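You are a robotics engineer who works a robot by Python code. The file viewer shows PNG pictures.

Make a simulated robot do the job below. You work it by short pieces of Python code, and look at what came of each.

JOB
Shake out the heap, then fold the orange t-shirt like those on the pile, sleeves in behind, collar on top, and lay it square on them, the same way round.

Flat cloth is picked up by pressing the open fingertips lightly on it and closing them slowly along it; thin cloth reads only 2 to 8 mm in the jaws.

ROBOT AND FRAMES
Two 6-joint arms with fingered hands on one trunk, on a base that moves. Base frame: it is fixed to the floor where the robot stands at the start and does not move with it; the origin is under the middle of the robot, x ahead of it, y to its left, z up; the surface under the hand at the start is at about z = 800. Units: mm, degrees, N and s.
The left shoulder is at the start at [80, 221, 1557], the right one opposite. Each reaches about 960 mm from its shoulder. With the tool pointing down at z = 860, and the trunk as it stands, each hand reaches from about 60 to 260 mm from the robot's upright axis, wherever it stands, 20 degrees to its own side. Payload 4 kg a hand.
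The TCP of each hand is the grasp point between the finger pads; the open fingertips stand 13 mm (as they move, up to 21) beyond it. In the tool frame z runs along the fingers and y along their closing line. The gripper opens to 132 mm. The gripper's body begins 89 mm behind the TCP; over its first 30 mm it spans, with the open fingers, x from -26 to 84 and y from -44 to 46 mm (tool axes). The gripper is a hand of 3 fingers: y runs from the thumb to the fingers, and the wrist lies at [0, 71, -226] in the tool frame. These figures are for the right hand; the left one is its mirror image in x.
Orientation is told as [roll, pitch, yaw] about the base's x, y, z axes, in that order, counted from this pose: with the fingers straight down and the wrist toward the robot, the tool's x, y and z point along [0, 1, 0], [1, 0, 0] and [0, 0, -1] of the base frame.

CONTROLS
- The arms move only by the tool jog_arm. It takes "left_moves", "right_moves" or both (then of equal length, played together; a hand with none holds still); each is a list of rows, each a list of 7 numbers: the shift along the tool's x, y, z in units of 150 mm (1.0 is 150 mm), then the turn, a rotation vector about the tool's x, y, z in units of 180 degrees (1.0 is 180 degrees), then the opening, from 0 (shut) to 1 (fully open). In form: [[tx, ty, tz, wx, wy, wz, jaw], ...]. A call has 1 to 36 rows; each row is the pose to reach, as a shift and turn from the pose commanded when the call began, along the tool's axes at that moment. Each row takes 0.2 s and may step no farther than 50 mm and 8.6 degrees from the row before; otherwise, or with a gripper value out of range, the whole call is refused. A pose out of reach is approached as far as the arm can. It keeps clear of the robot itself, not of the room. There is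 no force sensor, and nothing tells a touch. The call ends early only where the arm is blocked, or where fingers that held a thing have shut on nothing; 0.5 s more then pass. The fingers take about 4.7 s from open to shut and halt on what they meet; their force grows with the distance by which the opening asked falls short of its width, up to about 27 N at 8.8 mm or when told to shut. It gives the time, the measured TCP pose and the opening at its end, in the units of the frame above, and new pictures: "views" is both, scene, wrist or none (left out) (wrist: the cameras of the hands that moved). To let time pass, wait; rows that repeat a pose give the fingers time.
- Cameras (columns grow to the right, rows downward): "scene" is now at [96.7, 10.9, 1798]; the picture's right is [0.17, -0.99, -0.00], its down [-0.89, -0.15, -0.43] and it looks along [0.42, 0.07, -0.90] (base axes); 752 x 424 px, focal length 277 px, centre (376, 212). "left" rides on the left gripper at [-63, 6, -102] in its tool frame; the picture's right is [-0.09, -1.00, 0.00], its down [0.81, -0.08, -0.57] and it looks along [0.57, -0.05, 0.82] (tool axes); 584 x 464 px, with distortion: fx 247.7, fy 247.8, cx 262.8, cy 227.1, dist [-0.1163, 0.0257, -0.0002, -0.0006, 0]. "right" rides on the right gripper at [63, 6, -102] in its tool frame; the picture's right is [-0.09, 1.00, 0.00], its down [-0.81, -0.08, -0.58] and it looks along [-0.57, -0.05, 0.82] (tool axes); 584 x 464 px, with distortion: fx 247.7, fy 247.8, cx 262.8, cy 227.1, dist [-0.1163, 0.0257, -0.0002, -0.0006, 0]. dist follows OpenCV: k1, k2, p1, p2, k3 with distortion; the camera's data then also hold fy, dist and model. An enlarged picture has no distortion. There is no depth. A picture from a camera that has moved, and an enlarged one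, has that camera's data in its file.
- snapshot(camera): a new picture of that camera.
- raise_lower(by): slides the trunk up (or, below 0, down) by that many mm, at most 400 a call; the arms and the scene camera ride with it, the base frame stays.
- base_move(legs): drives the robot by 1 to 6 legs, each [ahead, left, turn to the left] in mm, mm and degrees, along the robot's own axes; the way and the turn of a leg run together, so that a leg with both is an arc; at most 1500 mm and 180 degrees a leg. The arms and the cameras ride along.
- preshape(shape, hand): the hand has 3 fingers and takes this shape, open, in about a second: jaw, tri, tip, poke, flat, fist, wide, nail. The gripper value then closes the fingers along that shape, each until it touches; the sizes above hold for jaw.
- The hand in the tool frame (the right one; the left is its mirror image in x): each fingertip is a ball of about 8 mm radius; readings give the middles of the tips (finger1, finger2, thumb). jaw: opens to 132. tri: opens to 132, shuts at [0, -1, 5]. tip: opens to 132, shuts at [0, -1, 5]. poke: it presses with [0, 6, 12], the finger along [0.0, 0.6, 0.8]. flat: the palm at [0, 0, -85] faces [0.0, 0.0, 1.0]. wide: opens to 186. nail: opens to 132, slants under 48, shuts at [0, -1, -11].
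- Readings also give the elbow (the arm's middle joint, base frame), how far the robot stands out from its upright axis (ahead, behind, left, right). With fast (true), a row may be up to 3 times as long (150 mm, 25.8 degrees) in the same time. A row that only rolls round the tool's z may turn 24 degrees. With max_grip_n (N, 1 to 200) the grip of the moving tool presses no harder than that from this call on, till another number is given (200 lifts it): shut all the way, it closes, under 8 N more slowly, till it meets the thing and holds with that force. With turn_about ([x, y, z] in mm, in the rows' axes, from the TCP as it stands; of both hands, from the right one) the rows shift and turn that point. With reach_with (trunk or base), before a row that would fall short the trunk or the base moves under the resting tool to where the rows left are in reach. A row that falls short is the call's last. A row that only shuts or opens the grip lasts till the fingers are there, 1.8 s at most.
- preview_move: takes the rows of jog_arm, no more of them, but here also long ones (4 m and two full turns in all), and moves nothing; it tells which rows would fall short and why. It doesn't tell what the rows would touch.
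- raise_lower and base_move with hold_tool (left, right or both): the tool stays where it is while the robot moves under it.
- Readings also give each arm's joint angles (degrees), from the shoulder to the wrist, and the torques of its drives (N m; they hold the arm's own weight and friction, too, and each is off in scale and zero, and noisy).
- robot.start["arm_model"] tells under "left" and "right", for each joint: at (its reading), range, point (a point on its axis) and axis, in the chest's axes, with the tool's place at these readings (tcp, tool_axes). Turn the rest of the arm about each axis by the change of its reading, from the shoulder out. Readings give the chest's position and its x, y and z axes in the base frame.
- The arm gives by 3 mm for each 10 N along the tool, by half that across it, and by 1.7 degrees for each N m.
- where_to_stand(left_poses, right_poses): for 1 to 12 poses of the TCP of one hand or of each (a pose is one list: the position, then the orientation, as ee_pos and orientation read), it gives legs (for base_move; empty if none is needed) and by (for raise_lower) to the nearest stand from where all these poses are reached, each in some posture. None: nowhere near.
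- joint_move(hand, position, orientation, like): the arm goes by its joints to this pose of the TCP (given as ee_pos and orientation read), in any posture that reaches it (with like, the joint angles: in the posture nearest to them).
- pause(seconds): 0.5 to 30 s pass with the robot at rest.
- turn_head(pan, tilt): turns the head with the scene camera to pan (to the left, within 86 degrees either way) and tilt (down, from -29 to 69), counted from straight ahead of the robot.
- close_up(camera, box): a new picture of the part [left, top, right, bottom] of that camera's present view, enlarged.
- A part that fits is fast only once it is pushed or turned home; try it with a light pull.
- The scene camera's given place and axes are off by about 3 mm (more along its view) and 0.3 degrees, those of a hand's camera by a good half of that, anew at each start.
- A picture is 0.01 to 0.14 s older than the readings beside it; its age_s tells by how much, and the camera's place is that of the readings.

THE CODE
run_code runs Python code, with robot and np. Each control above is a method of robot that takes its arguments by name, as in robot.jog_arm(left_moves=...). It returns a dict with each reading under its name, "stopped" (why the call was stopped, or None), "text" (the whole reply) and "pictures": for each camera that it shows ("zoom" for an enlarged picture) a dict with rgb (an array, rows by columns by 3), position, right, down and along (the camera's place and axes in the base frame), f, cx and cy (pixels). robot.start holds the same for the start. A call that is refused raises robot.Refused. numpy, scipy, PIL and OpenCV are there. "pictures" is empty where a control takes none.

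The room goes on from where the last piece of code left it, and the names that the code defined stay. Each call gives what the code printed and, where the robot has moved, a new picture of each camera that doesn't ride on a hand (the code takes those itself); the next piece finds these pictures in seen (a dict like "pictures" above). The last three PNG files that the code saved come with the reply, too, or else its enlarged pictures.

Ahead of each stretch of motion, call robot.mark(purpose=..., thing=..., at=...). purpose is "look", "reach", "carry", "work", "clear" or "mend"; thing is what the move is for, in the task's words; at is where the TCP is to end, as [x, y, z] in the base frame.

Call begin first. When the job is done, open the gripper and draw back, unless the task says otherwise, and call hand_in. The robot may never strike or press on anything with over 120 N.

Request:
begin()

```text
The code runs in /workdir/runs/start0.
clock: 0.0
left_ee_pos: [601.2, 221.3, 941.7]
left_orientation: [0.0, 0.1, 0.0]
left_finger_gap: 132.0
left_shape: jaw
left_fingertips: [[-11.9, 74.0, 4.7], [11.3, 74.4, 5.4], [-0.2, -74.3, 4.1]]
left_joint angles: [0.0, 39.0, 0.0, 37.1, 0.0, -115.9, 0.0]
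left_joint torques: [-0.4, 18.62, -0.36, 6.67, 0.06, -0.62, 0.05]
left_elbow: [345.0, 221.0, 1289.0]
right_ee_pos: [584.4, -91.1, 942.5]
right_orientation: [0.0, 0.0, 0.2]
right_finger_gap: 132.0
right_shape: jaw
right_fingertips: [[11.4, 74.4, 5.0], [-11.9, 73.3, 4.8], [-0.3, -74.5, 4.1]]
right_joint angles: [-12.8, 38.0, 0.0, 38.9, 8.9, -115.8, 13.7]
right_joint torques: [-0.75, 18.66, 0.15, 6.07, 0.1, -0.5, -0.05]
right_elbow: [334.0, -163.0, 1285.0]
trunk travel left (down, up): [-809.0, 31.0]
robot x, y, heading: [3.2, -3.4, 0.2]
stands out: [730.0, 290.0, 290.0, 310.0]
chest position: [5.5, 0.6, 1556.7]
chest axes: [[1.0, 0.0, -0.0035], [0.0, 1.0, -0.0004], [0.0035, 0.0004, 1.0]]
head pan, tilt: [9.6, 64.6]
at 0 s; pictures: scene
```

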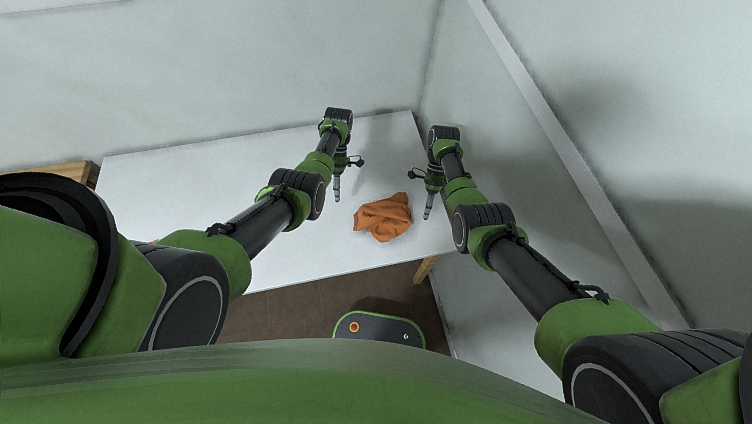

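```python
import numpy as np, cv2
from PIL import Image
print(robot.start.keys())
for k,v in robot.start.items():
    if k not in('pictures','text'): print(k,v)
def save(p,name): Image.fromarray(p['rgb']).save(name)
for c in ['left','right']:
    r=robot.snapshot(camera=c); p=r['pictures'][c]; save(p,c+'.png'); print({k:v for k,v in p.items() if k!='rgb'})
r=robot.close_up(camera='scene',box=[300,150,470,280]); save(r['pictures']['zoom'],'z.png'); print({k:v for k,v in r['pictures']['zoom'].items() if k!='rgb'})
```

```text
dict_keys(['stopped', 'text', 'clock', 'left_ee_pos', 'left_orientation', 'left_finger_gap', 'left_shape', 'left_fingertips', 'left_joint angles', 'left_joint torques', 'left_elbow', 'right_ee_pos', 'right_orientation', 'right_finger_gap', 'right_shape', 'right_fingertips', 'right_joint angles', 'right_joint torques', 'right_elbow', 'trunk travel left (down, up)', 'robot x, y, heading', 'stands out', 'chest position', 'chest axes', 'head pan, tilt', 'pictures', 'arm_model'])
stopped None
clock 0.0
left_ee_pos [601.2, 221.3, 941.7]
left_orientation [0.0, 0.1, 0.0]
left_finger_gap 132.0
left_shape jaw
left_fingertips [[-11.9, 74.0, 4.7], [11.3, 74.4, 5.4], [-0.2, -74.3, 4.1]]
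left_joint angles [0.0, 39.0, 0.0, 37.1, 0.0, -115.9, 0.0]
left_joint torques [-0.4, 18.62, -0.36, 6.67, 0.06, -0.62, 0.05]
left_elbow [345.0, 221.0, 1289.0]
right_ee_pos [584.4, -91.1, 942.5]
right_orientation [0.0, 0.0, 0.2]
right_finger_gap 132.0
right_shape jaw
right_fingertips [[11.4, 74.4, 5.0], [-11.9, 73.3, 4.8], [-0.3, -74.5, 4.1]]
right_joint angles [-12.8, 38.0, 0.0, 38.9, 8.9, -115.8, 13.7]
right_joint torques [-0.75, 18.66, 0.15, 6.07, 0.1, -0.5, -0.05]
right_elbow [334.0, -163.0, 1285.0]
trunk travel left (down, up) [-809.0, 31.0]
robot x, y, heading [3.2, -3.4, 0.2]
stands out [730.0, 290.0, 290.0, 310.0]
chest position [5.5, 0.6, 1556.7]
chest axes [[1.0, 0.0, -0.0035], [0.0, 1.0, -0.0004], [0.0035, 0.0004, 1.0]]
head pan, tilt [9.6, 64.6]
arm_model {'left': {'at': [0.01, 38.96, 0.0, 37.08, 0.0, -115.91, 0.02], 'range': [[-107.0, 107.0], [-66.0, 124.0], [0.0, 0.0], [2.0, 147.0], [-164.0, 164.0], [-115.0, 115.0], [-172.0, 172.0]], 'point': [[74.1, 220.2, 104.1], [74.5, 220.3, 0.5], [145.5, 220.3, -86.7], [340.7, 220.4, -266.3], [438.0, 220.5, -329.2], [663.9, 220.6, -384.5], [619.2, 220.6, -438.4]], 'axis': [[-0.0035, -0.0004, 1.0], [0.0003, -1.0, -0.0004], [0.0, 0.0, 0.0], [0.0003, -1.0, -0.0004], [-0.9713, -0.0003, 0.2379], [0.0003, -1.0, -0.0004], [0.6384, -0.0001, 0.7697]], 'slides': [False, False, False, False, False, False, False], 'tcp': [594.5, 220.7, -610.5], 'tool_axes': [[-0.0006, 1.0, 0.0006], [1.0, 0.0006, 0.0057], [0.0057, 0.0006, -1.0]]}, 'right': {'at': [-12.8, 38.02, 0.0, 38.94, 8.9, -115.77, 13.66], 'range': [[-107.0, 107.0], [-66.0, 124.0], [0.0, 0.0], [2.0, 147.0], [-164.0, 164.0], [-115.0, 115.0], [-172.0, 172.0]], 'point': [[74.1, -221.4, 103.9], [74.5, -221.4, 0.3], [142.4, -206.0, -88.1], [329.8, -163.5, -270.8], [425.6, -141.7, -332.1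], [646.8, -91.5, -383.8], [602.2, -91.7, -437.8]], 'axis': [[0.0035, 0.0004, -1.0], [0.2216, -0.9751, 0.0004], [0.0, 0.0, 0.0], [0.2216, -0.9751, 0.0004], [0.9508, 0.216, -0.2223], [0.1854, -0.9711, -0.1504], [-0.637, -0.0023, -0.7708]], 'slides': [False, False, False, False, False, False, False], 'tcp': [577.7, -91.8, -610.0], 'tool_axes': [[-0.0035, 1.0, -0.0001], [1.0, 0.0035, 0.0075], [0.0075, 0.0, -1.0]]}}
{'position': array([ 608.3,  159.3, 1044.1]), 'right': array([-0.9957, -0.0925,  0.0021]), 'down': array([-0.0744,  0.8152,  0.5744]), 'along': array([-0.0549,  0.5718, -0.8186]), 'f': 247.7, 'cx': 262.8, 'cy': 227.1, 'fy': 247.8, 'dist': array([-0.1163,  0.0257, -0.0002, -0.0006,  0.    ]), 'model': 'radial', 'age_s': 0.124}
{'position': array([ 590.4,  -28.1, 1045.2]), 'right': array([ 9.959e-01, -8.980e-02, -2.000e-04]), 'down': array([-0.0733, -0.8138,  0.5765]), 'along': array([-0.052 , -0.5742, -0.8171]), 'f': 247.7, 'cx': 262.8, 'cy': 227.1, 'fy': 247.8, 'dist': array([-0.1163,  0.0257, -0.0002, -0.0006,  0.    ]), 'model': 'radial', 'age_s': 0.13}
{'position': array([  96.7,   10.9, 1798. ]), 'right': array([ 1.661e-01, -9.861e-01, -2.000e-04]), 'down': array([-0.892 , -0.1501, -0.4265]), 'along': array([ 0.4205,  0.071 , -0.9045]), 'f': 903.1, 'cx': 346.6, 'cy': 202.2, 'age_s': 0.12}
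at 0 s; pictures: left.png, right.png, z.png
```

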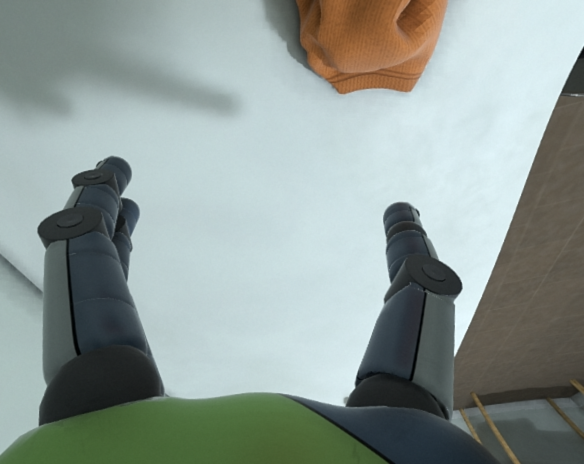

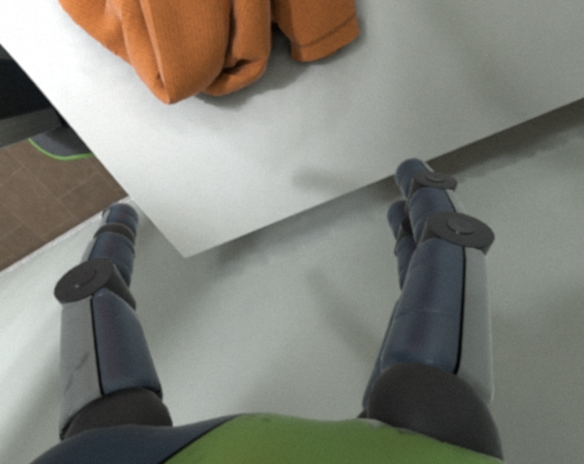

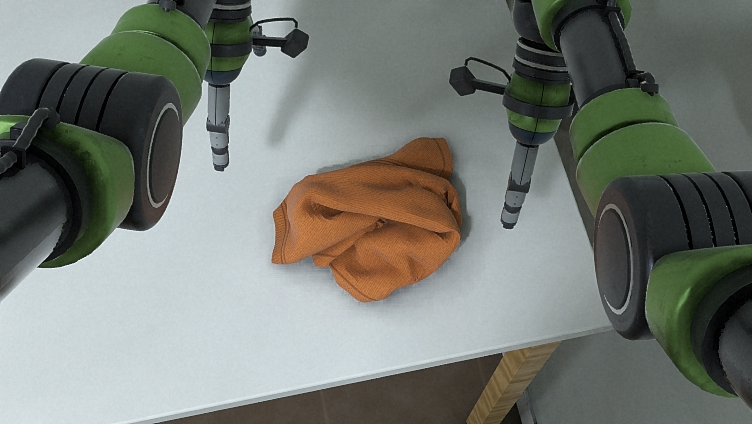

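```python
def ray(p,u,v):
    u=np.asarray(u,float);v=np.asarray(v,float)
    if 'dist' in p and p.get('dist') is not None:
        K=np.array([[p['f'],0,p['cx']],[0,p.get('fy',p['f']),p['cy']],[0,0,1]])
        n=cv2.undistortPoints(np.array([[[float(u),float(v)]]]),K,np.array(p['dist'],float))[0,0]
        x,y=n
    else:
        x=(u-p['cx'])/p['f'];y=(v-p['cy'])/p['f']
    d=x*np.array(p['right'])+y*np.array(p['down'])+np.array(p['along'])
    return np.array(p['position'],float),d/np.linalg.norm(d)
def onz(p,u,v,z=800):
    o,d=ray(p,u,v); return o+d*(z-o[2])/d[2]
def proj(p,P):
    P=np.asarray(P,float)-np.array(p['position'])
    zc=P@np.array(p['along']);x=P@np.array(p['right'])/zc;y=P@np.array(p['down'])/zc
    if p.get('dist') is not None:
        k1,k2,p1,p2,k3=p['dist'];r2=x*x+y*y;s=1+k1*r2+k2*r2*r2+k3*r2**3
        x,y=x*s+2*p1*x*y+p2*(r2+2*x*x),y*s+p1*(r2+2*y*y)+2*p2*x*y
    u=x*p['f']+p['cx'];v=y*p.get('fy',p['f'])+p['cy']
    u=np.where(zc>0,u,-1e4)
    return np.stack([u,v],-1)
def tri(*obs):
    A=np.zeros((3,3));b=np.zeros(3)
    for p,u,v in obs:
        o,d=ray(p,u,v);M=np.eye(3)-np.outer(d,d);A+=M;b+=M@o
    X=np.linalg.solve(A,b)
    return X,[np.round(proj(p,X)-[u,v],1) for p,u,v in obs]
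def ortho(p,xr,yr,z=800,s=1.0,name=None,grid=50):
    xs=np.arange(xr[1],xr[0],-1/s);ys=np.arange(yr[1],yr[0],-1/s)
    Y,X=np.meshgrid(ys,xs);P=np.stack([X,Y,np.full_like(X,z)],-1)
    uv=proj(p,P).astype(np.float32)
    im=cv2.remap(p['rgb'],uv[...,0],uv[...,1],cv2.INTER_CUBIC)
    raw=im.copy()
    if grid:
        ov=im.copy()
        for x in range(int(np.ceil(xr[0]/grid))*grid,int(xr[1]),grid):
            r=int(round((xr[1]-x)*s));cv2.line(ov,(0,r),(im.shape[1],r),(0,0,255),1)
        for y in range(int(np.ceil(yr[0]/grid))*grid,int(yr[1]),grid):
            c=int(round((yr[1]-y)*s));cv2.line(ov,(c,0),(c,im.shape[0]),(0,0,255),1)
        im=cv2.addWeighted(im,.78,ov,.22,0)
        for x in range(int(np.ceil(xr[0]/grid))*grid,int(xr[1]),grid):
            r=int(round((xr[1]-x)*s));cv2.putText(im,str(x),(2,r-2),0,.38,(0,0,200),1,cv2.LINE_AA)
        for y in range(int(np.ceil(yr[0]/grid))*grid,int(yr[1]),grid):
            c=int(round((yr[1]-y)*s));cv2.putText(im,str(y),(c+2,11),0,.38,(0,0,200),1,cv2.LINE_AA)
    if name: Image.fromarray(im).save(name)
    return raw
S0=robot.start['pictures']['scene']
for uv in [(103,157),(411,110),(245,294),(455,251),(382,217)]: print(uv,onz(S0,*uv).round())
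ortho(S0,(300,1200),(-400,1500),s=.6,name='o.png',grid=100)
r=robot.close_up(camera='scene',box=[80,150,330,310]); save(r['pictures']['zoom'],'z.png')
```

```text
(103, 157) [ 625. 1318.  800.]
(411, 110) [1125.   13.  800.]
(245, 294) [172. 488. 800.]
(455, 251) [ 451. -229.  800.]
(382, 217) [543.  62. 800.]
at 0 s; pictures: o.png, z.png
```

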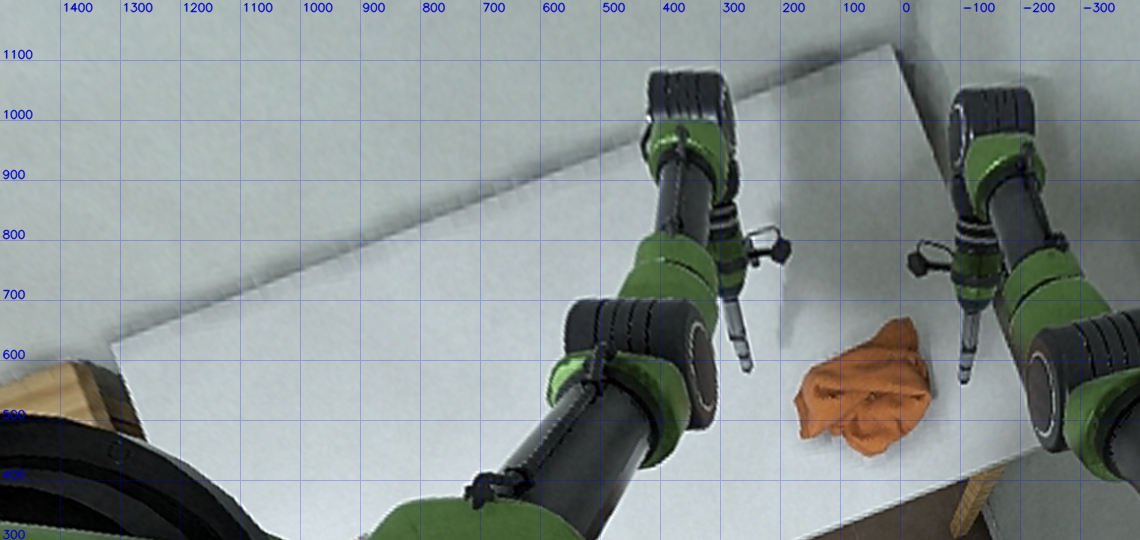

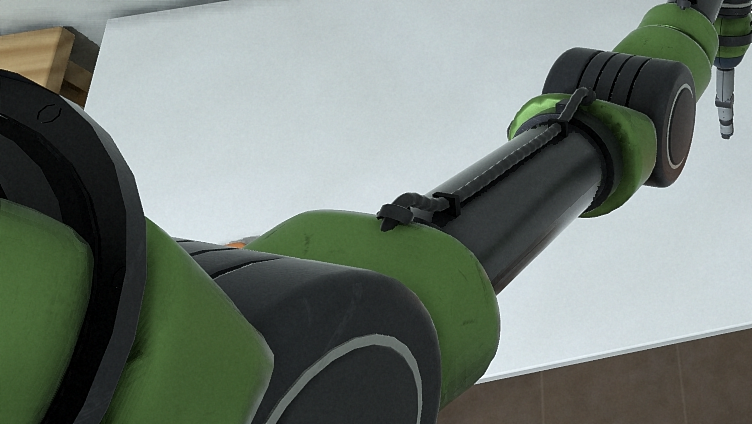

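```python
def zoom(cam,box,name,up=1.0):
    r=robot.close_up(camera=cam,box=[int(b) for b in box]); p=r['pictures']['zoom']
    im=p['rgb']
    if up!=1: im=cv2.resize(im,None,fx=up,fy=up,interpolation=cv2.INTER_CUBIC)
    if name: Image.fromarray(im).save(name)
    return p
Z0=zoom('scene',[335,187,435,247],'z.png',1.6)
ZL=zoom('left',[270,0,470,130],'zl.png',1.5)
ZR=zoom('right',[40,0,380,150],'zr.png',1.5)
print(onz(S0,158,243))
```

```text
[295.72406613 881.4883548  800.        ]
at 0 s; pictures: z.png, zl.png, zr.png
```

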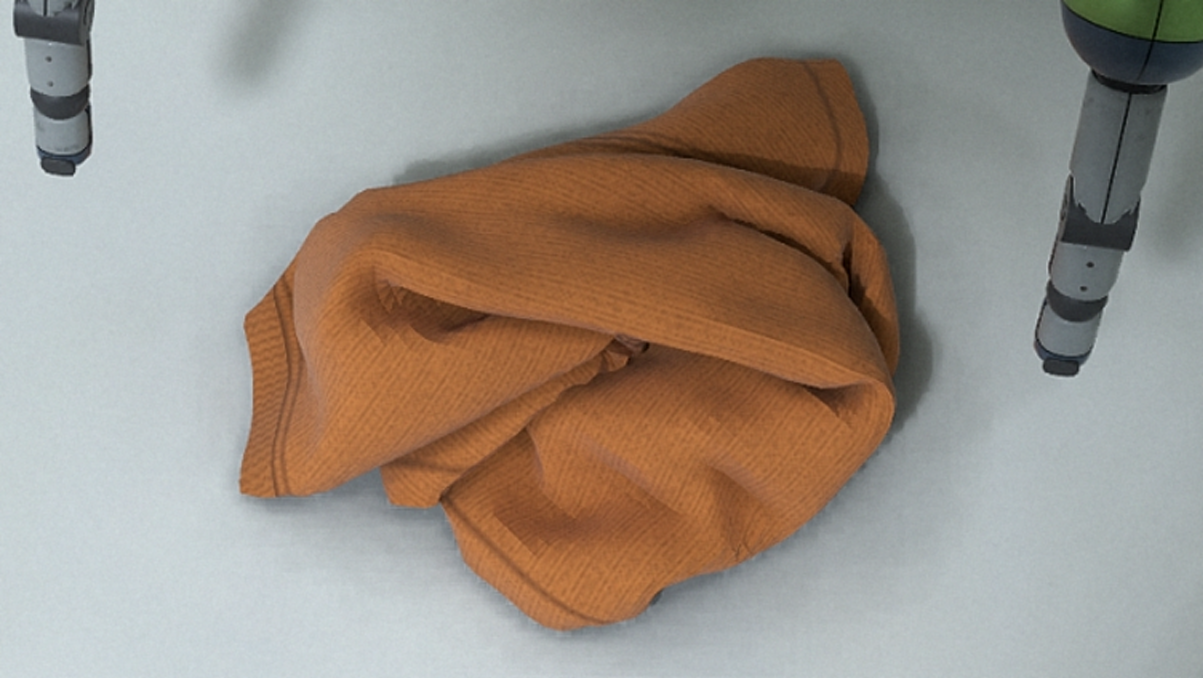

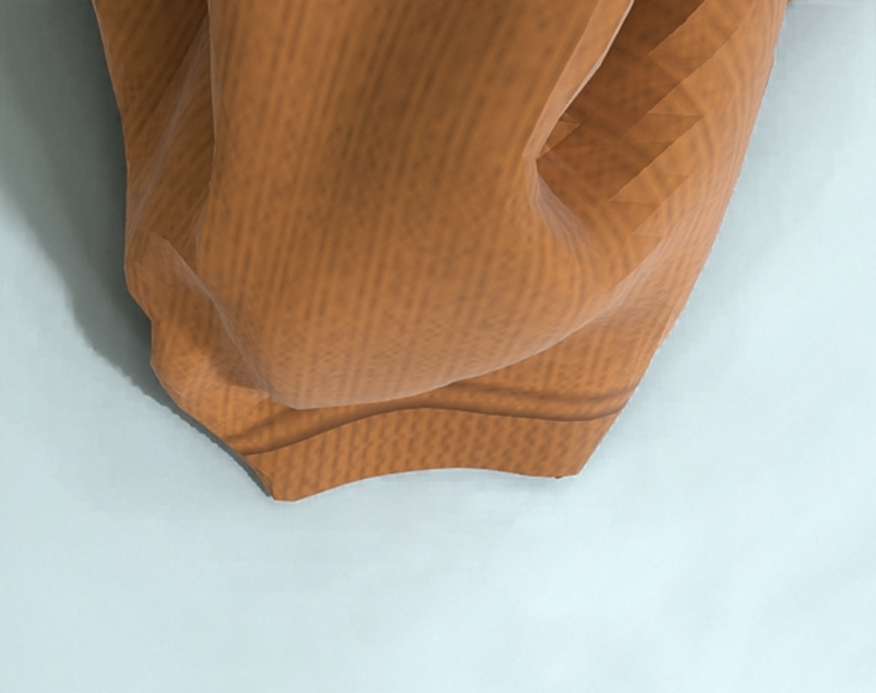

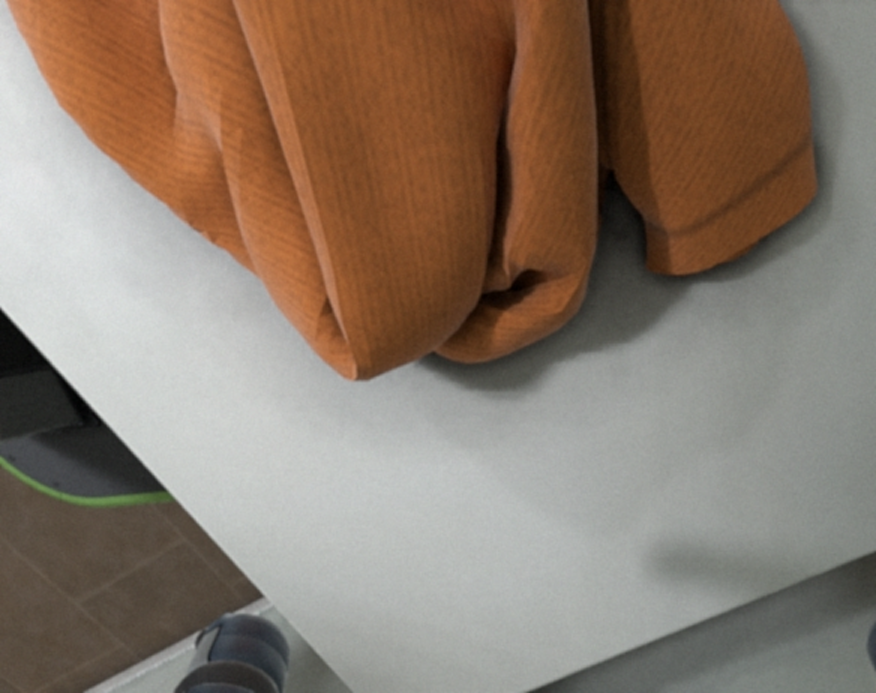

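```python
print('collar near',tri((Z0,240/1.6,491/1.6),(ZL,581/1.5,475/1.5)))
print('collar far',tri((Z0,244/1.6,318/1.6),(ZL,274/1.5,499/1.5)))
print('cuff',tri((Z0,838/1.6,60/1.6),(ZR,816/1.5,196/1.5)))
print('ridge',tri((Z0,893/1.6,400/1.6),(ZR,357/1.5,379/1.5)))
R0=robot.snapshot(camera='right')['pictures']['right']
for z in (795,800,805): print(z,onz(R0,185,258,z).round(1),onz(R0,583,97,z).round(1),onz(R0,0,25,z).round(1),onz(S0,245,294,z).round(1),onz(S0,455,251,z).round(1))
from scipy.spatial.transform import Rotation as Rot
from scipy.optimize import least_squares
AM=robot.start['arm_model']
B0=np.array([[0,1,0],[1,0,0],[0,0,-1]],float).T
def Rori(o): return Rot.from_euler('xyz',o,degrees=True).as_matrix()@B0
def oriR(R): return Rot.from_matrix(R@B0.T).as_euler('xyz',degrees=True)
def fk(h,q,pts=False):
    m=AM[h];R=np.eye(3);t=np.zeros(3);P=[]
    for i in range(7):
        a=np.array(m['axis'][i]);p=np.array(m['point'][i]);P.append(R@p+t)
        if np.linalg.norm(a)<.5: continue
        Ri=Rot.from_rotvec(a/np.linalg.norm(a)*np.radians(q[i]-m['at'][i])).as_matrix()
        t=R@(p-Ri@p)+t;R=R@Ri
    T=R@np.array(m['tcp'])+t;RT=R@np.array(m['tool_axes']).T
    return (T,RT,P) if pts else (T,RT)
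def ik(h,p,R,q0=None):
    m=AM[h];idx=[0,1,3,4,5,6]
    lo=np.array([m['range'][i][0] for i in idx]);hi=np.array([m['range'][i][1] for i in idx])
    q0=np.array(m['at'] if q0 is None else q0,float)
    def f(x):
        q=np.zeros(7);q[idx]=x;T,RT=fk(h,q)
        return np.r_[T-p,Rot.from_matrix(RT@R.T).as_rotvec()*300]
    s=least_squares(f,np.clip(q0[idx],lo+.5,hi-.5),bounds=(lo,hi),max_nfev=40)
    q=np.zeros(7);q[idx]=s.x
    return q,np.linalg.norm(s.fun)
for h,y in (('left',100),):
  for cz in (1557,1480):
    for o in ([0,0,0],[0,-15,0],[0,0,-45],[0,0,45],[0,0,-90],[0,0,90]):
        out=[]
        for x in (300,400,500,600,700):
            q,e=ik(h,np.array([x-5,y,808-cz]),Rori(o));out.append(f"{e:4.0f}({q[4]:4.0f},{q[5]:4.0f},{q[6]:4.0f})")
        print(h,cz,o,*out)
```

```text
collar near (array([468.75430057, 164.96546644, 798.60065893]), [array([-1.8, -0.1]), array([ 0.9, -3.5])])
collar far (array([535.13109685, 176.96876125, 793.41528731]), [array([-0.8, -0. ]), array([ 0.2, -1.5])])
cuff (array([671.6336075 , -15.49739944, 798.24484994]), [array([-3.2, -1.9]), array([-2.3,  5.4])])
ridge (array([518.24011811, -49.01703547, 846.72212981]), [array([-0.9, -0. ]), array([0.4, 1.2])])
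795 [ 463.3 -246.1  795. ] [907.1 -74.7 795. ] [369.9  26.7 795. ] [172.4 490.7 795. ] [ 452.6 -229.8  795. ]
800 [ 465.8 -241.8  800. ] [900.7 -73.8 800. ] [374.3  25.6 800. ] [172.  488.3 800. ] [ 450.8 -228.6  800. ]
805 [ 468.4 -237.4  805. ] [894.4 -72.8 805. ] [378.7  24.5 805. ] [171.6 485.9 805. ] [ 449.  -227.4  805. ]
left 1557 [0, 0, 0]    0(  15,-108,  22)    0(  12,-107,  17)    6(   9, -89,  11)   64(   7, -87,   9)  127(   6, -84,   8)
left 1557 [0, -15, 0]    0(  12, -95,  26)    0(   8, -96,  19)    0(   7, -92,  14)   23(   6, -75,  10)   87(   5, -73,   9)
left 1557 [0, 0, -45]    0(  -8,-110, -13)    0( -13,-106, -20)    3( -16, -87, -19)   59( -18, -84, -22)  121( -19, -81, -24)
left 1557 [0, 0, 45]    0(  34, -93,  55)    0(  32, -94,  51)    0(  31, -87,  44)   47(  31, -77,  39)  111(  31, -74,  38)
left 1557 [0, 0, -90]    0( -29, -99, -46)    0( -33, -93, -54)    0( -36, -84, -55)   35( -39, -69, -50)   96( -41, -65, -52)
left 1557 [0, 0, 90]    0(  43, -66,  86)    0(  43, -70,  84)    0(  43, -68,  80)   17(  49, -56,  65)   80(  49, -54,  65)
left 1480 [0, 0, 0]   26(  17,-115,  27)   29(  13,-115,  20)    1(  10,-115,  15)   24(   8, -96,  10)   89(   6, -92,   8)
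left 1480 [0, -15, 0]    0(  12,-107,  29)    0(   9,-110,  21)    0(   7,-108,  16)    0(   5, -97,  12)   46(   5, -81,   9)
left 1480 [0, 0, -45]   35( -10,-115, -16)   26( -15,-115, -24)    0( -17,-113, -27)   19( -18, -93, -24)   83( -19, -89, -26)
left 1480 [0, 0, 45]    0(  35,-104,  62)    0(  34,-106,  59)    0(  32,-104,  54)    6(  31, -86,  42)   72(  30, -82,  41)
left 1480 [0, 0, -90]    0( -31,-110, -53)    0( -35,-105, -62)    0( -36, -98, -65)    0( -37, -84, -60)   56( -39, -72, -57)
left 1480 [0, 0, 90]    0(  40, -76,  95)    0(  40, -80,  93)    0(  40, -80,  91)    0(  42, -74,  84)   38(  46, -61,  71)
at 0 s; pictures: none, as the robot has not moved
```

```python
TH=np.radians(21.1); TO=np.array([452.,-231.,0])
RT=Rot.from_euler('z',TH).as_matrix()
def toT(P): return (np.asarray(P,float)-TO)@RT
def toB(P): return np.asarray(P,float)@RT.T+TO
def camT(p):
    q=dict(p);q['position']=toT(p['position'])
    for k in('right','down','along'): q[k]=np.array(p[k])@RT
    return q
ST=dict(robot.start)
def upd(r):
    global ST
    for k,v in r.items():
        if k not in('pictures',): ST[k]=v
    if r.get('stopped'): print('STOPPED',r['stopped'])
    return r
def baseT():
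    x,y,h=ST['robot x, y, heading'];return np.r_[toT([x,y,0])[:2],h-np.degrees(TH)]
def leg_to(u,v,hd=0):
    b=baseT();d=np.array([u,v])-b[:2];th=np.radians(hd-b[2]);a=np.radians(b[2])+th/2
    l=np.array([[np.cos(a),np.sin(a)],[-np.sin(a),np.cos(a)]])@d/np.sinc(th/2/np.pi)
    return [float(l[0]),float(l[1]),float(np.degrees(th))]
print(baseT(),leg_to(-270,420))
robot.mark(purpose='reach',thing='the heap (square up to the table)',at=toB([330,640,942]).tolist())
r=upd(robot.base_move(legs=[leg_to(-270,420)]));print(r['text']);print(baseT())
S1=camT(r['pictures']['scene'])
ortho(S1,(-100,800),(-100,1500),z=798,s=.7,name='o.png',grid=100)
```

```text
[-336.7742729   373.90679201  -20.9       ] [57.6254130229485, 57.75972743037347, 20.900000000000006]
clock: 1.7
left_ee_pos: [531.5, 478.0, 942.4]
left_orientation: [0.1, 0.1, 20.4]
left_finger_gap: 132.0
left_shape: jaw
left_fingertips: [[-11.9, 74.0, 4.7], [11.3, 74.4, 5.4], [-0.2, -74.3, 4.1]]
left_joint angles: [0.0, 39.1, 0.0, 36.8, 0.0, -115.8, 0.0]
left_joint torques: [-0.05, 18.1, -0.46, 6.66, 0.08, -0.54, 0.02]
left_elbow: [292.0, 391.0, 1290.0]
right_ee_pos: [624.4, 179.4, 942.8]
right_orientation: [0.0, 0.0, 20.5]
right_finger_gap: 132.0
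right_shape: jaw
right_fingertips: [[11.4, 74.4, 5.0], [-11.9, 73.3, 4.8], [-0.3, -74.5, 4.1]]
right_joint angles: [-12.8, 38.1, 0.0, 38.8, 8.9, -115.8, 13.7]
right_joint torques: [-1.31, 18.95, 0.25, 5.86, 0.18, -0.42, 0.0]
right_elbow: [415.0, 28.0, 1285.0]
trunk travel left (down, up): [-809.0, 31.0]
robot x, y, heading: [44.7, 62.2, 20.5]
stands out: [730.0, 290.0, 290.0, 310.0]
chest position: [49.8, 62.7, 1556.7]
chest axes: [[0.9376, 0.3477, -0.0026], [-0.3477, 0.9376, 0.002], [0.0031, -0.001, 1.0]]
head pan, tilt: [9.5, 64.6]
[-274.44091059  420.16867636   -0.6       ]
at 2 s; pictures: scene, o.png
```

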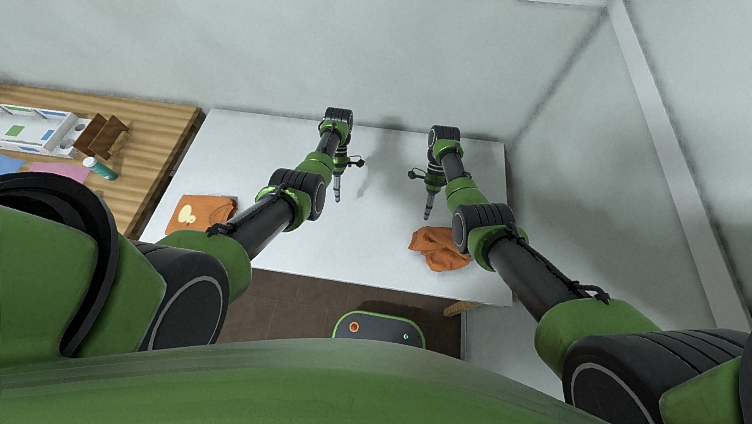

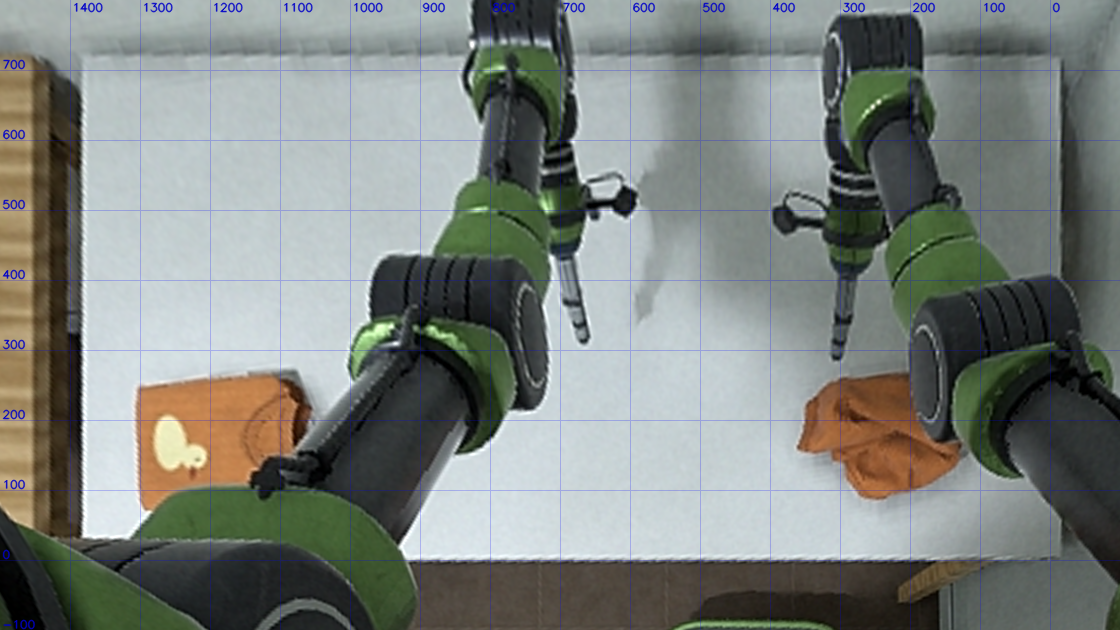

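```python
ZP=camT(zoom('scene',[155,180,255,245],'z.png',1.6))
ortho(ZP,(30,330),(1000,1380),z=825,s=2.5,name='o.png',grid=50)
ZH=camT(zoom('scene',[395,215,485,280],'z2.png',1.6))
```

```text
at 2 s; pictures: z.png, o.png, z2.png
```

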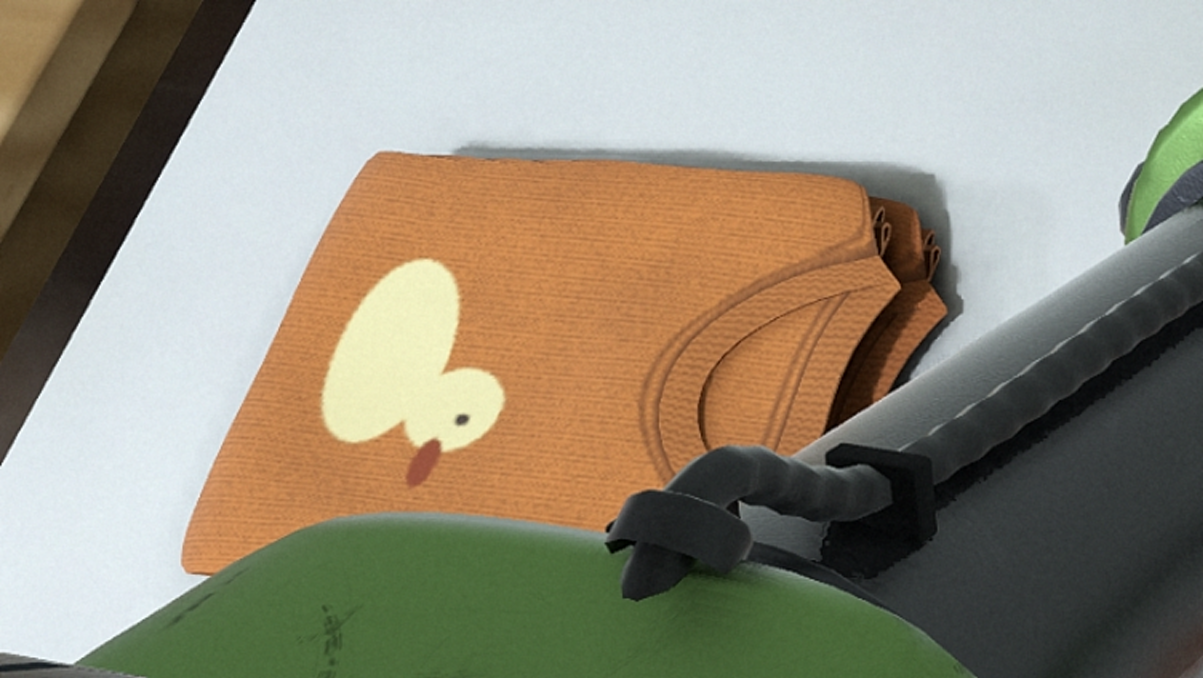

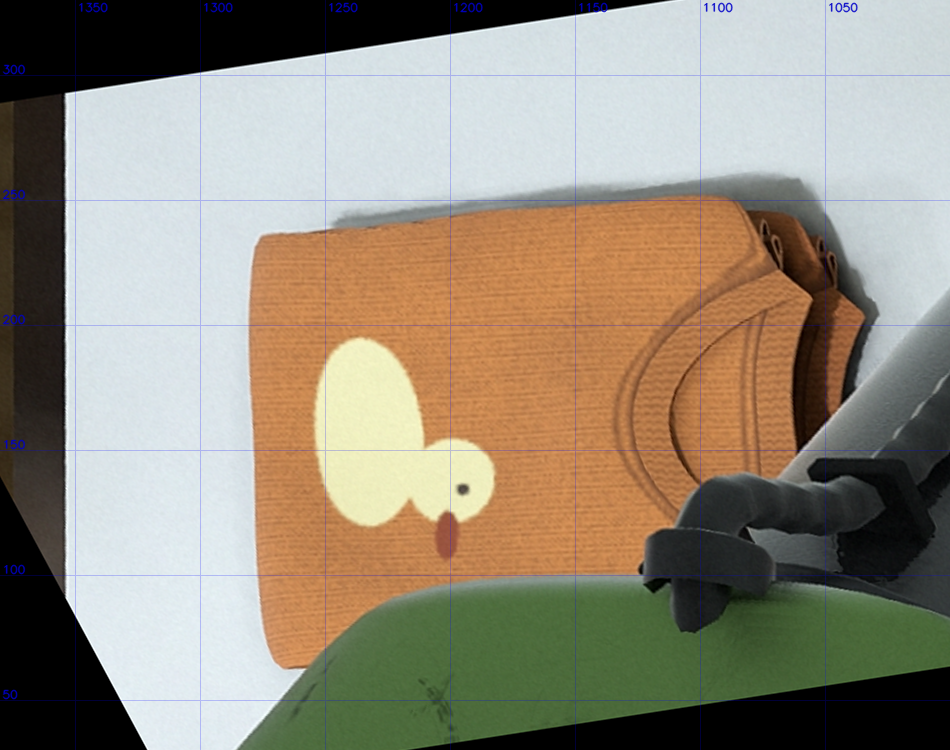

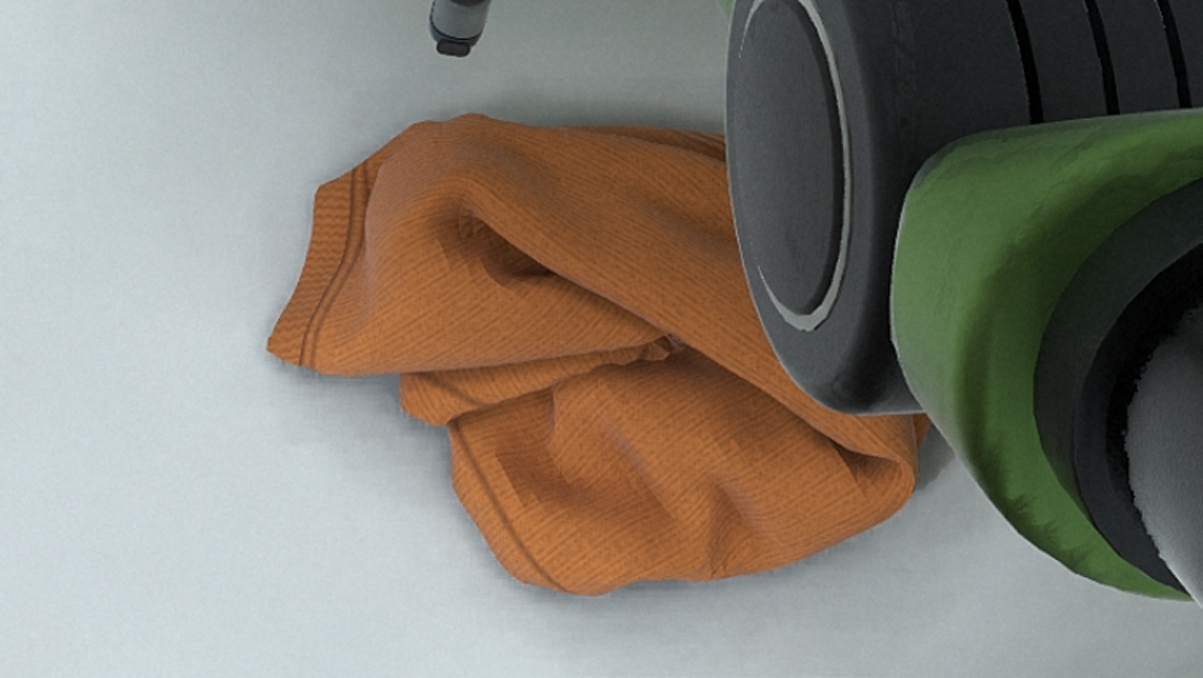

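```python
from scipy.interpolate import PchipInterpolator, CubicSpline
from scipy.spatial.transform import Slerp, RotationSpline
def RT_(yaw=0,pitch=0,roll=0,az=0):
    # tool rotation in table frame: yaw about the tool, then lean (pitch>0: fingers point toward azimuth az; roll>0: fingers point to the left of az)
    Z=lambda a:Rot.from_euler('z',a,degrees=True).as_matrix()
    L=Z(az)@Rot.from_rotvec(np.radians([roll,-pitch,0])).as_matrix()@Z(-az)
    return L@Z(yaw)@B0
def meas(h): return toT(ST[h+'_ee_pos']), RT.T@Rori(ST[h+'_orientation'])
CMD={}
def sync(hs=('left','right')):
    for h in hs:
        p,R=meas(h);g=CMD[h][2] if h in CMD else ST[h+'_finger_gap'];CMD[h]=(p,R,g)
sync()
def rows_of(h,poses):
    p0,R0,_=CMD[h];out=[]
    for p,R,g in poses:
        out.append([*(R0.T@(p-p0)/150),*(Rot.from_matrix(R0.T@R).as_rotvec()/np.pi),float(np.clip(g/132,0,1))])
    return [[float(x) for x in r] for r in out]
def plan(W,step=40,ang=7.5,nmin=1,ease=True,n=None):
    # W: {hand:[(p,R,g),...]} same count; smooth path through them
    hs=list(W);K={h:[CMD[h]]+[(np.array(p,float),R,g) for p,R,g in W[h]] for h in hs}
    m=len(K[hs[0]]);d=[]
    for i in range(1,m):
        d.append(max([max(np.linalg.norm(K[h][i][0]-K[h][i-1][0])/step,np.degrees(Rot.from_matrix(K[h][i][1]@K[h][i-1][1].T).magnitude())/ang,.05) for h in hs]))
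    t=np.r_[0,np.cumsum(d)]
    F={h:(PchipInterpolator(t,np.array([k[0] for k in K[h]])),Slerp(t,Rot.from_matrix([k[1] for k in K[h]])),PchipInterpolator(t,[k[2] for k in K[h]])) for h in hs}
    N=n or max(nmin,int(np.ceil(t[-1])))
    while True:
        w=np.ones(N)
        if ease and N>=4: w[0]=w[-1]=.45; w[1]=w[-2]=.85
        s=np.minimum(np.cumsum(w)/w.sum()*t[-1],t[-1])
        out={h:[(F[h][0](x),F[h][1](x).as_matrix(),float(F[h][2](x))) for x in s] for h in hs}
        ok=True
        for h in hs:
            L=[CMD[h]]+out[h]
            for a,b in zip(L,L[1:]):
                if np.linalg.norm(a[0]-b[0])>min(49,step*1.2) or np.degrees(Rot.from_matrix(a[1]@b[1].T).magnitude())>8.4: ok=False
        if ok: return out
        N+=1
def chestT():
    return toT(ST['chest position']),RT.T@np.array(ST['chest axes']).T
def check(P,ch=None,verbose=True,every=1):
    c,Rc=ch or chestT();res={}
    for h in P:
        q=np.array(ST[h+'_joint angles']);L=[]
        for p,R,g in P[h][::-1][::every][::-1]:
            q,e=ik(h,Rc.T@(p-c),Rc.T@R,q);L.append((round(e),q.round().astype(int).tolist()))
        res[h]=L
        if verbose: print(h,len(P[h]),'errs',[l[0] for l in L],'q_end',L[-1][1])
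    return res
def prev(P):
    n=len(next(iter(P.values())));k=max(1,int(np.ceil(n/36)))
    r=robot.preview_move(**{h+'_moves':rows_of(h,P[h][::-1][::k][::-1]) for h in P});print(r['text'])
PIC={}
def show():
    for h in('left','right'):
        p,R=meas(h);print(h,p.round(1),'cmd-meas',(CMD[h][0]-p).round(1),'gap',ST[h+'_finger_gap'],'tips',ST[h+'_fingertips'],'q',ST[h+'_joint angles'],'tq',ST[h+'_joint torques'])
    print('base',baseT().round(1),'chest z',ST['chest position'][2],'t',ST['clock'])
def run(P,views=None,quiet=False,**kw):
    n=len(next(iter(P.values())))
    for i in range(0,n,36):
        a={h+'_moves':rows_of(h,P[h][i:i+36]) for h in P}
        if views and i+36>=n: a['views']=views
        r=upd(robot.jog_arm(**a,**kw))
        for h in P: CMD[h]=P[h][i:i+36][-1]
        bad=[h for h in P if np.linalg.norm(meas(h)[0]-CMD[h][0])>12]
        if r.get('stopped') or bad:
            print('!!',bad,r['text']);
            if bad: sync(bad)
            break
    for k,p in r.get('pictures',{}).items(): PIC[k]=camT(p)
    if not quiet: show()
    return r
def snap(c,name=None):
    p=camT(robot.snapshot(camera=c)['pictures'][c]);PIC[c]=p
    if name: save(p,name)
    return p
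def mark(purpose,thing,p): robot.mark(purpose=purpose,thing=thing,at=[round(float(x),1) for x in toB(p)])
ZHo=ortho(ZH,(80,300),(200,400),z=800,s=4,name='o.png',grid=20)
Rg=RT_(yaw=-100.8)
P=plan({'right':[([186,326,880],Rg,42)]})
check(P);prev(P)
```

```text
right 14 errs [0, 0, 0, 0, 0, 0, 0, 0, 0, 0, 0, 0, 0, 0] q_end [-10, 0, 0, 83, 39, -72, 101]
every row is in reach
right fingertips at the last pose, as now bent (base frame): [[532.0, 70.0, 876.0], [508.0, 66.0, 876.0], [493.0, 215.0, 877.0]]
at 2 s; pictures: scene, o.png
```

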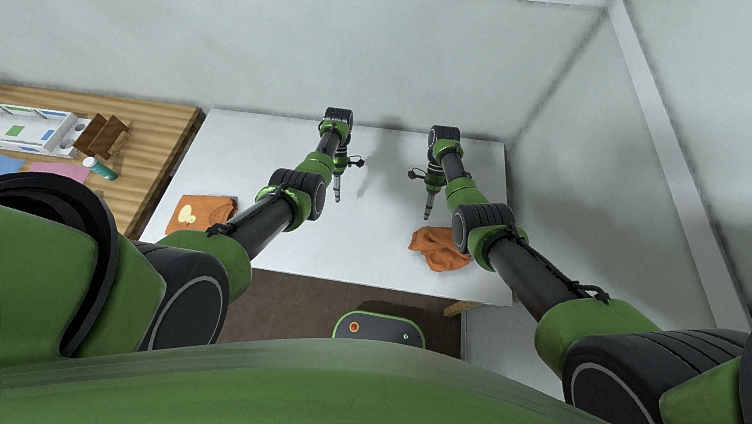

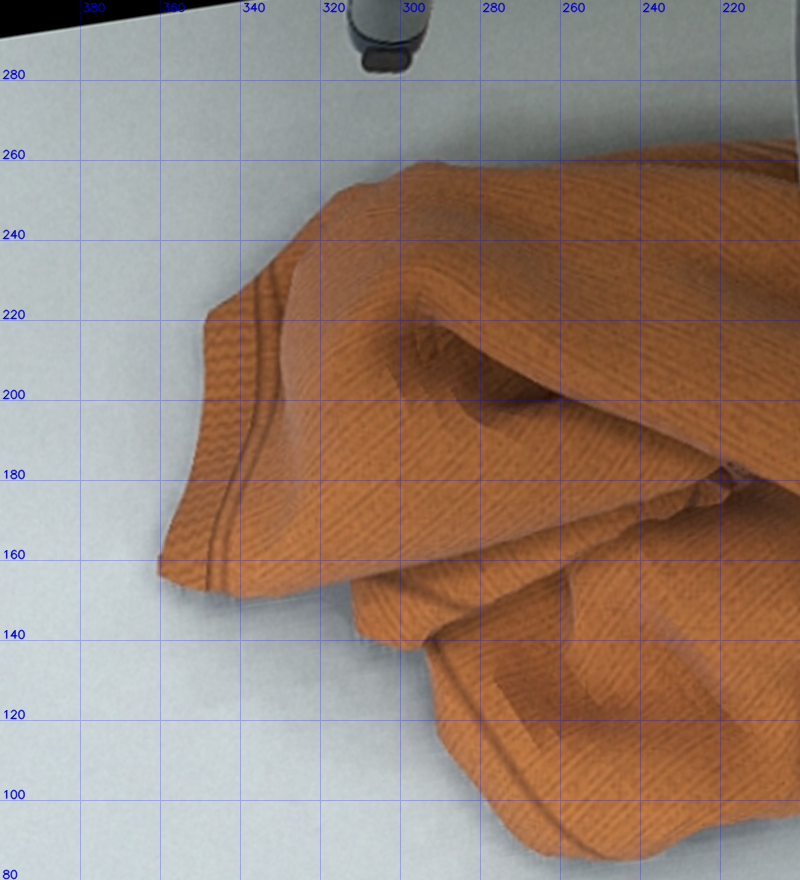

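```python
mark('reach','orange t-shirt (collar)',[188,334,806])
P=plan({'right':[([188,334,870],Rg,38)]})
r=run(P,views='both');save(PIC['right'],'r.png')
ZR1=camT(zoom('right',[130,100,430,340],'z.png',1.5))
```

```text
left [330.3 635.3 941.4] cmd-meas [-0.8 -2.5  1. ] gap 132.0 tips [[-11.9, 74.0, 4.7], [11.3, 74.4, 5.4], [-0.2, -74.3, 4.1]] q [0.0, 39.3, 0.0, 36.3, 0.0, -115.6, 0.0] tq [-0.56, 18.98, -1.0, 6.3, 0.17, -0.52, 0.0]
right [187.2 335.6 870.9] cmd-meas [ 0.8 -1.6 -0.9] gap 37.2 tips [[11.6, 26.7, 5.1], [-12.5, 26.6, 4.9], [-0.4, -27.8, 3.9]] q [-10.8, 0.3, 0.0, 81.9, 39.7, -70.6, 101.1] tq [-0.58, 7.89, 0.5, 6.99, 0.43, 0.02, 0.0]
base [-274.1  420.6   -0.5] chest z 1556.7 t 5.8
at 6 s; pictures: scene, r.png, z.png
```

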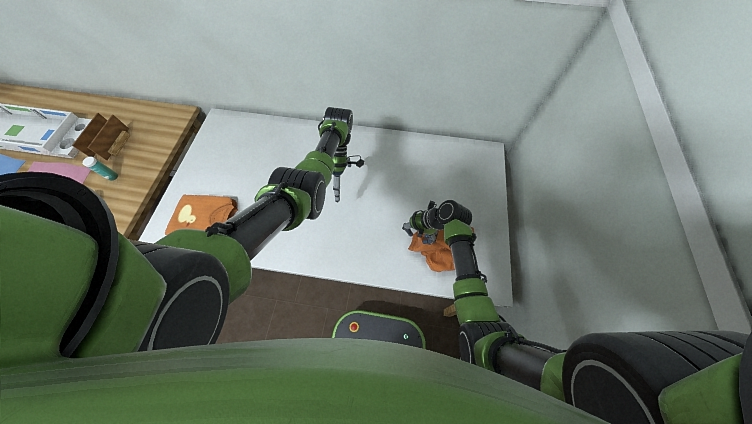

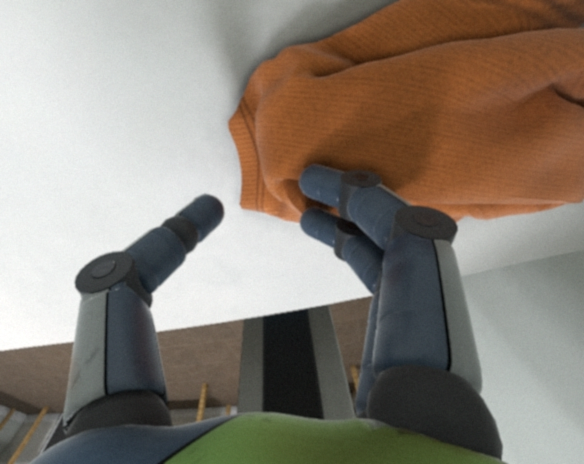

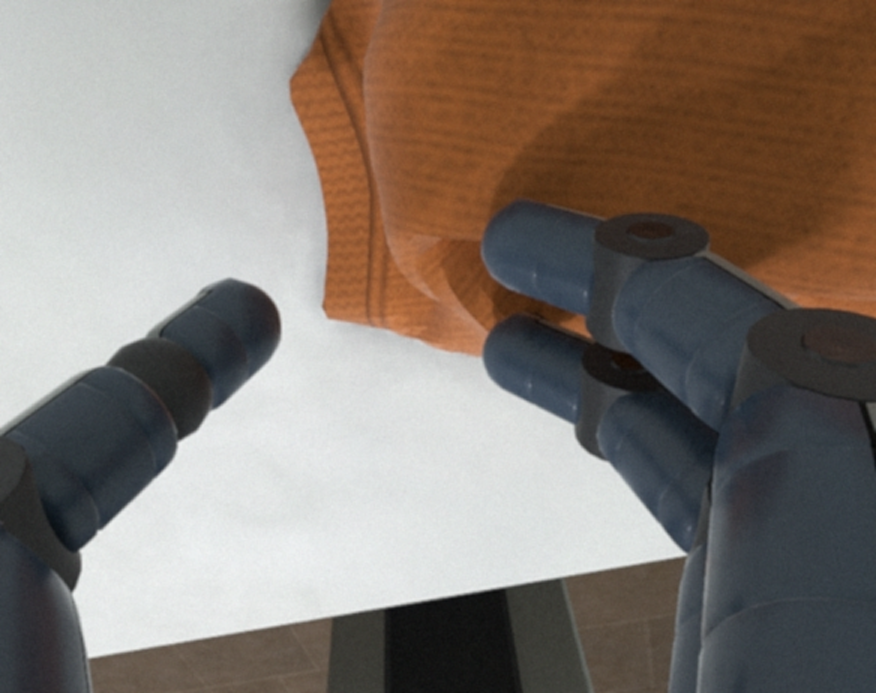

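```python
ZLt=camT(ZL);Z0t=camT(Z0)
print('far',tri((ZR1,291/1.5,84/1.5),(ZLt,274/1.5,499/1.5)))
print('near',tri((ZR1,323/1.5,316/1.5),(ZLt,581/1.5,475/1.5)))
print('far3',tri((ZR1,291/1.5,84/1.5),(ZLt,274/1.5,499/1.5),(ZH,317/1.6,187/1.6)))
print('near3',tri((ZR1,323/1.5,316/1.5),(ZLt,581/1.5,475/1.5),(ZH,267/1.6,349/1.6)))
for z in (790,795,800,805): print(z,onz(PIC['right'],0,350,z).round(1),onz(PIC['right'],370,297,z).round(1))
show()
```

```text
far (array([205.69554087, 364.90918206, 717.66377157]), [array([ 1.1, -0.6]), array([0.5, 1.5])])
near (array([182.78742734, 352.02121705, 849.04941709]), [array([-4. , -4.2]), array([ 7.7, -5.3])])
far3 (array([222.2369385 , 349.77800305, 798.03934498]), [array([-1. , -9.5]), array([10. , -4.9]), array([-2.3, -0.5])])
near3 (array([157.01742463, 362.71274809, 801.40815321]), [array([ 1.4, -4.4]), array([ 9.2, -6.1]), array([-3.9, -2.1])])
790 [ -1.3 863.8 790. ] [ -8.4 260.4 790. ]
795 [  5.5 848.9 795. ] [ -1.4 261.9 795. ]
800 [ 12.3 834.  800. ] [  5.6 263.5 800. ]
805 [ 19.1 819.1 805. ] [ 12.6 265.1 805. ]
left [330.3 635.3 941.4] cmd-meas [-0.8 -2.5  1. ] gap 132.0 tips [[-11.9, 74.0, 4.7], [11.3, 74.4, 5.4], [-0.2, -74.3, 4.1]] q [0.0, 39.3, 0.0, 36.3, 0.0, -115.6, 0.0] tq [-0.56, 18.98, -1.0, 6.3, 0.17, -0.52, 0.0]
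right [187.2 335.6 870.9] cmd-meas [ 0.8 -1.6 -0.9] gap 37.2 tips [[11.6, 26.7, 5.1], [-12.5, 26.6, 4.9], [-0.4, -27.8, 3.9]] q [-10.8, 0.3, 0.0, 81.9, 39.7, -70.6, 101.1] tq [-0.58, 7.89, 0.5, 6.99, 0.43, 0.02, 0.0]
base [-274.1  420.6   -0.5] chest z 1556.7 t 5.8
at 6 s; pictures: none, as the robot has not moved
```

```python
P=plan({'right':[([188.5,333,809],Rg,38)]},step=18)
r=run(P,views='wrist');save(PIC['right'],'r.png')
ZR2=camT(zoom('right',[150,120,390,310],'z.png',1.5))
```

```text
left [328.3 635.3 942.5] cmd-meas [ 1.1 -2.5 -0.1] gap 132.0 tips [[-11.9, 74.0, 4.7], [11.3, 74.4, 5.4], [-0.2, -74.3, 4.1]] q [0.0, 39.5, 0.0, 35.8, 0.0, -115.3, 0.0] tq [-0.73, 18.52, -1.05, 6.36, 0.17, -0.51, 0.04]
right [187.9 334.3 817.8] cmd-meas [ 0.6 -1.3 -8.8] gap 38.4 tips [[12.1, 27.2, 3.7], [-11.4, 25.9, 4.4], [-0.4, -27.8, 3.9]] q [-10.9, 3.8, 0.0, 68.3, 41.9, -62.9, 94.2] tq [-1.33, 3.87, 0.23, 0.54, 0.0, 0.44, -0.22]
base [-274.2  420.5   -0.6] chest z 1557.1 t 7.0
at 7 s; pictures: scene, r.png, z.png
```

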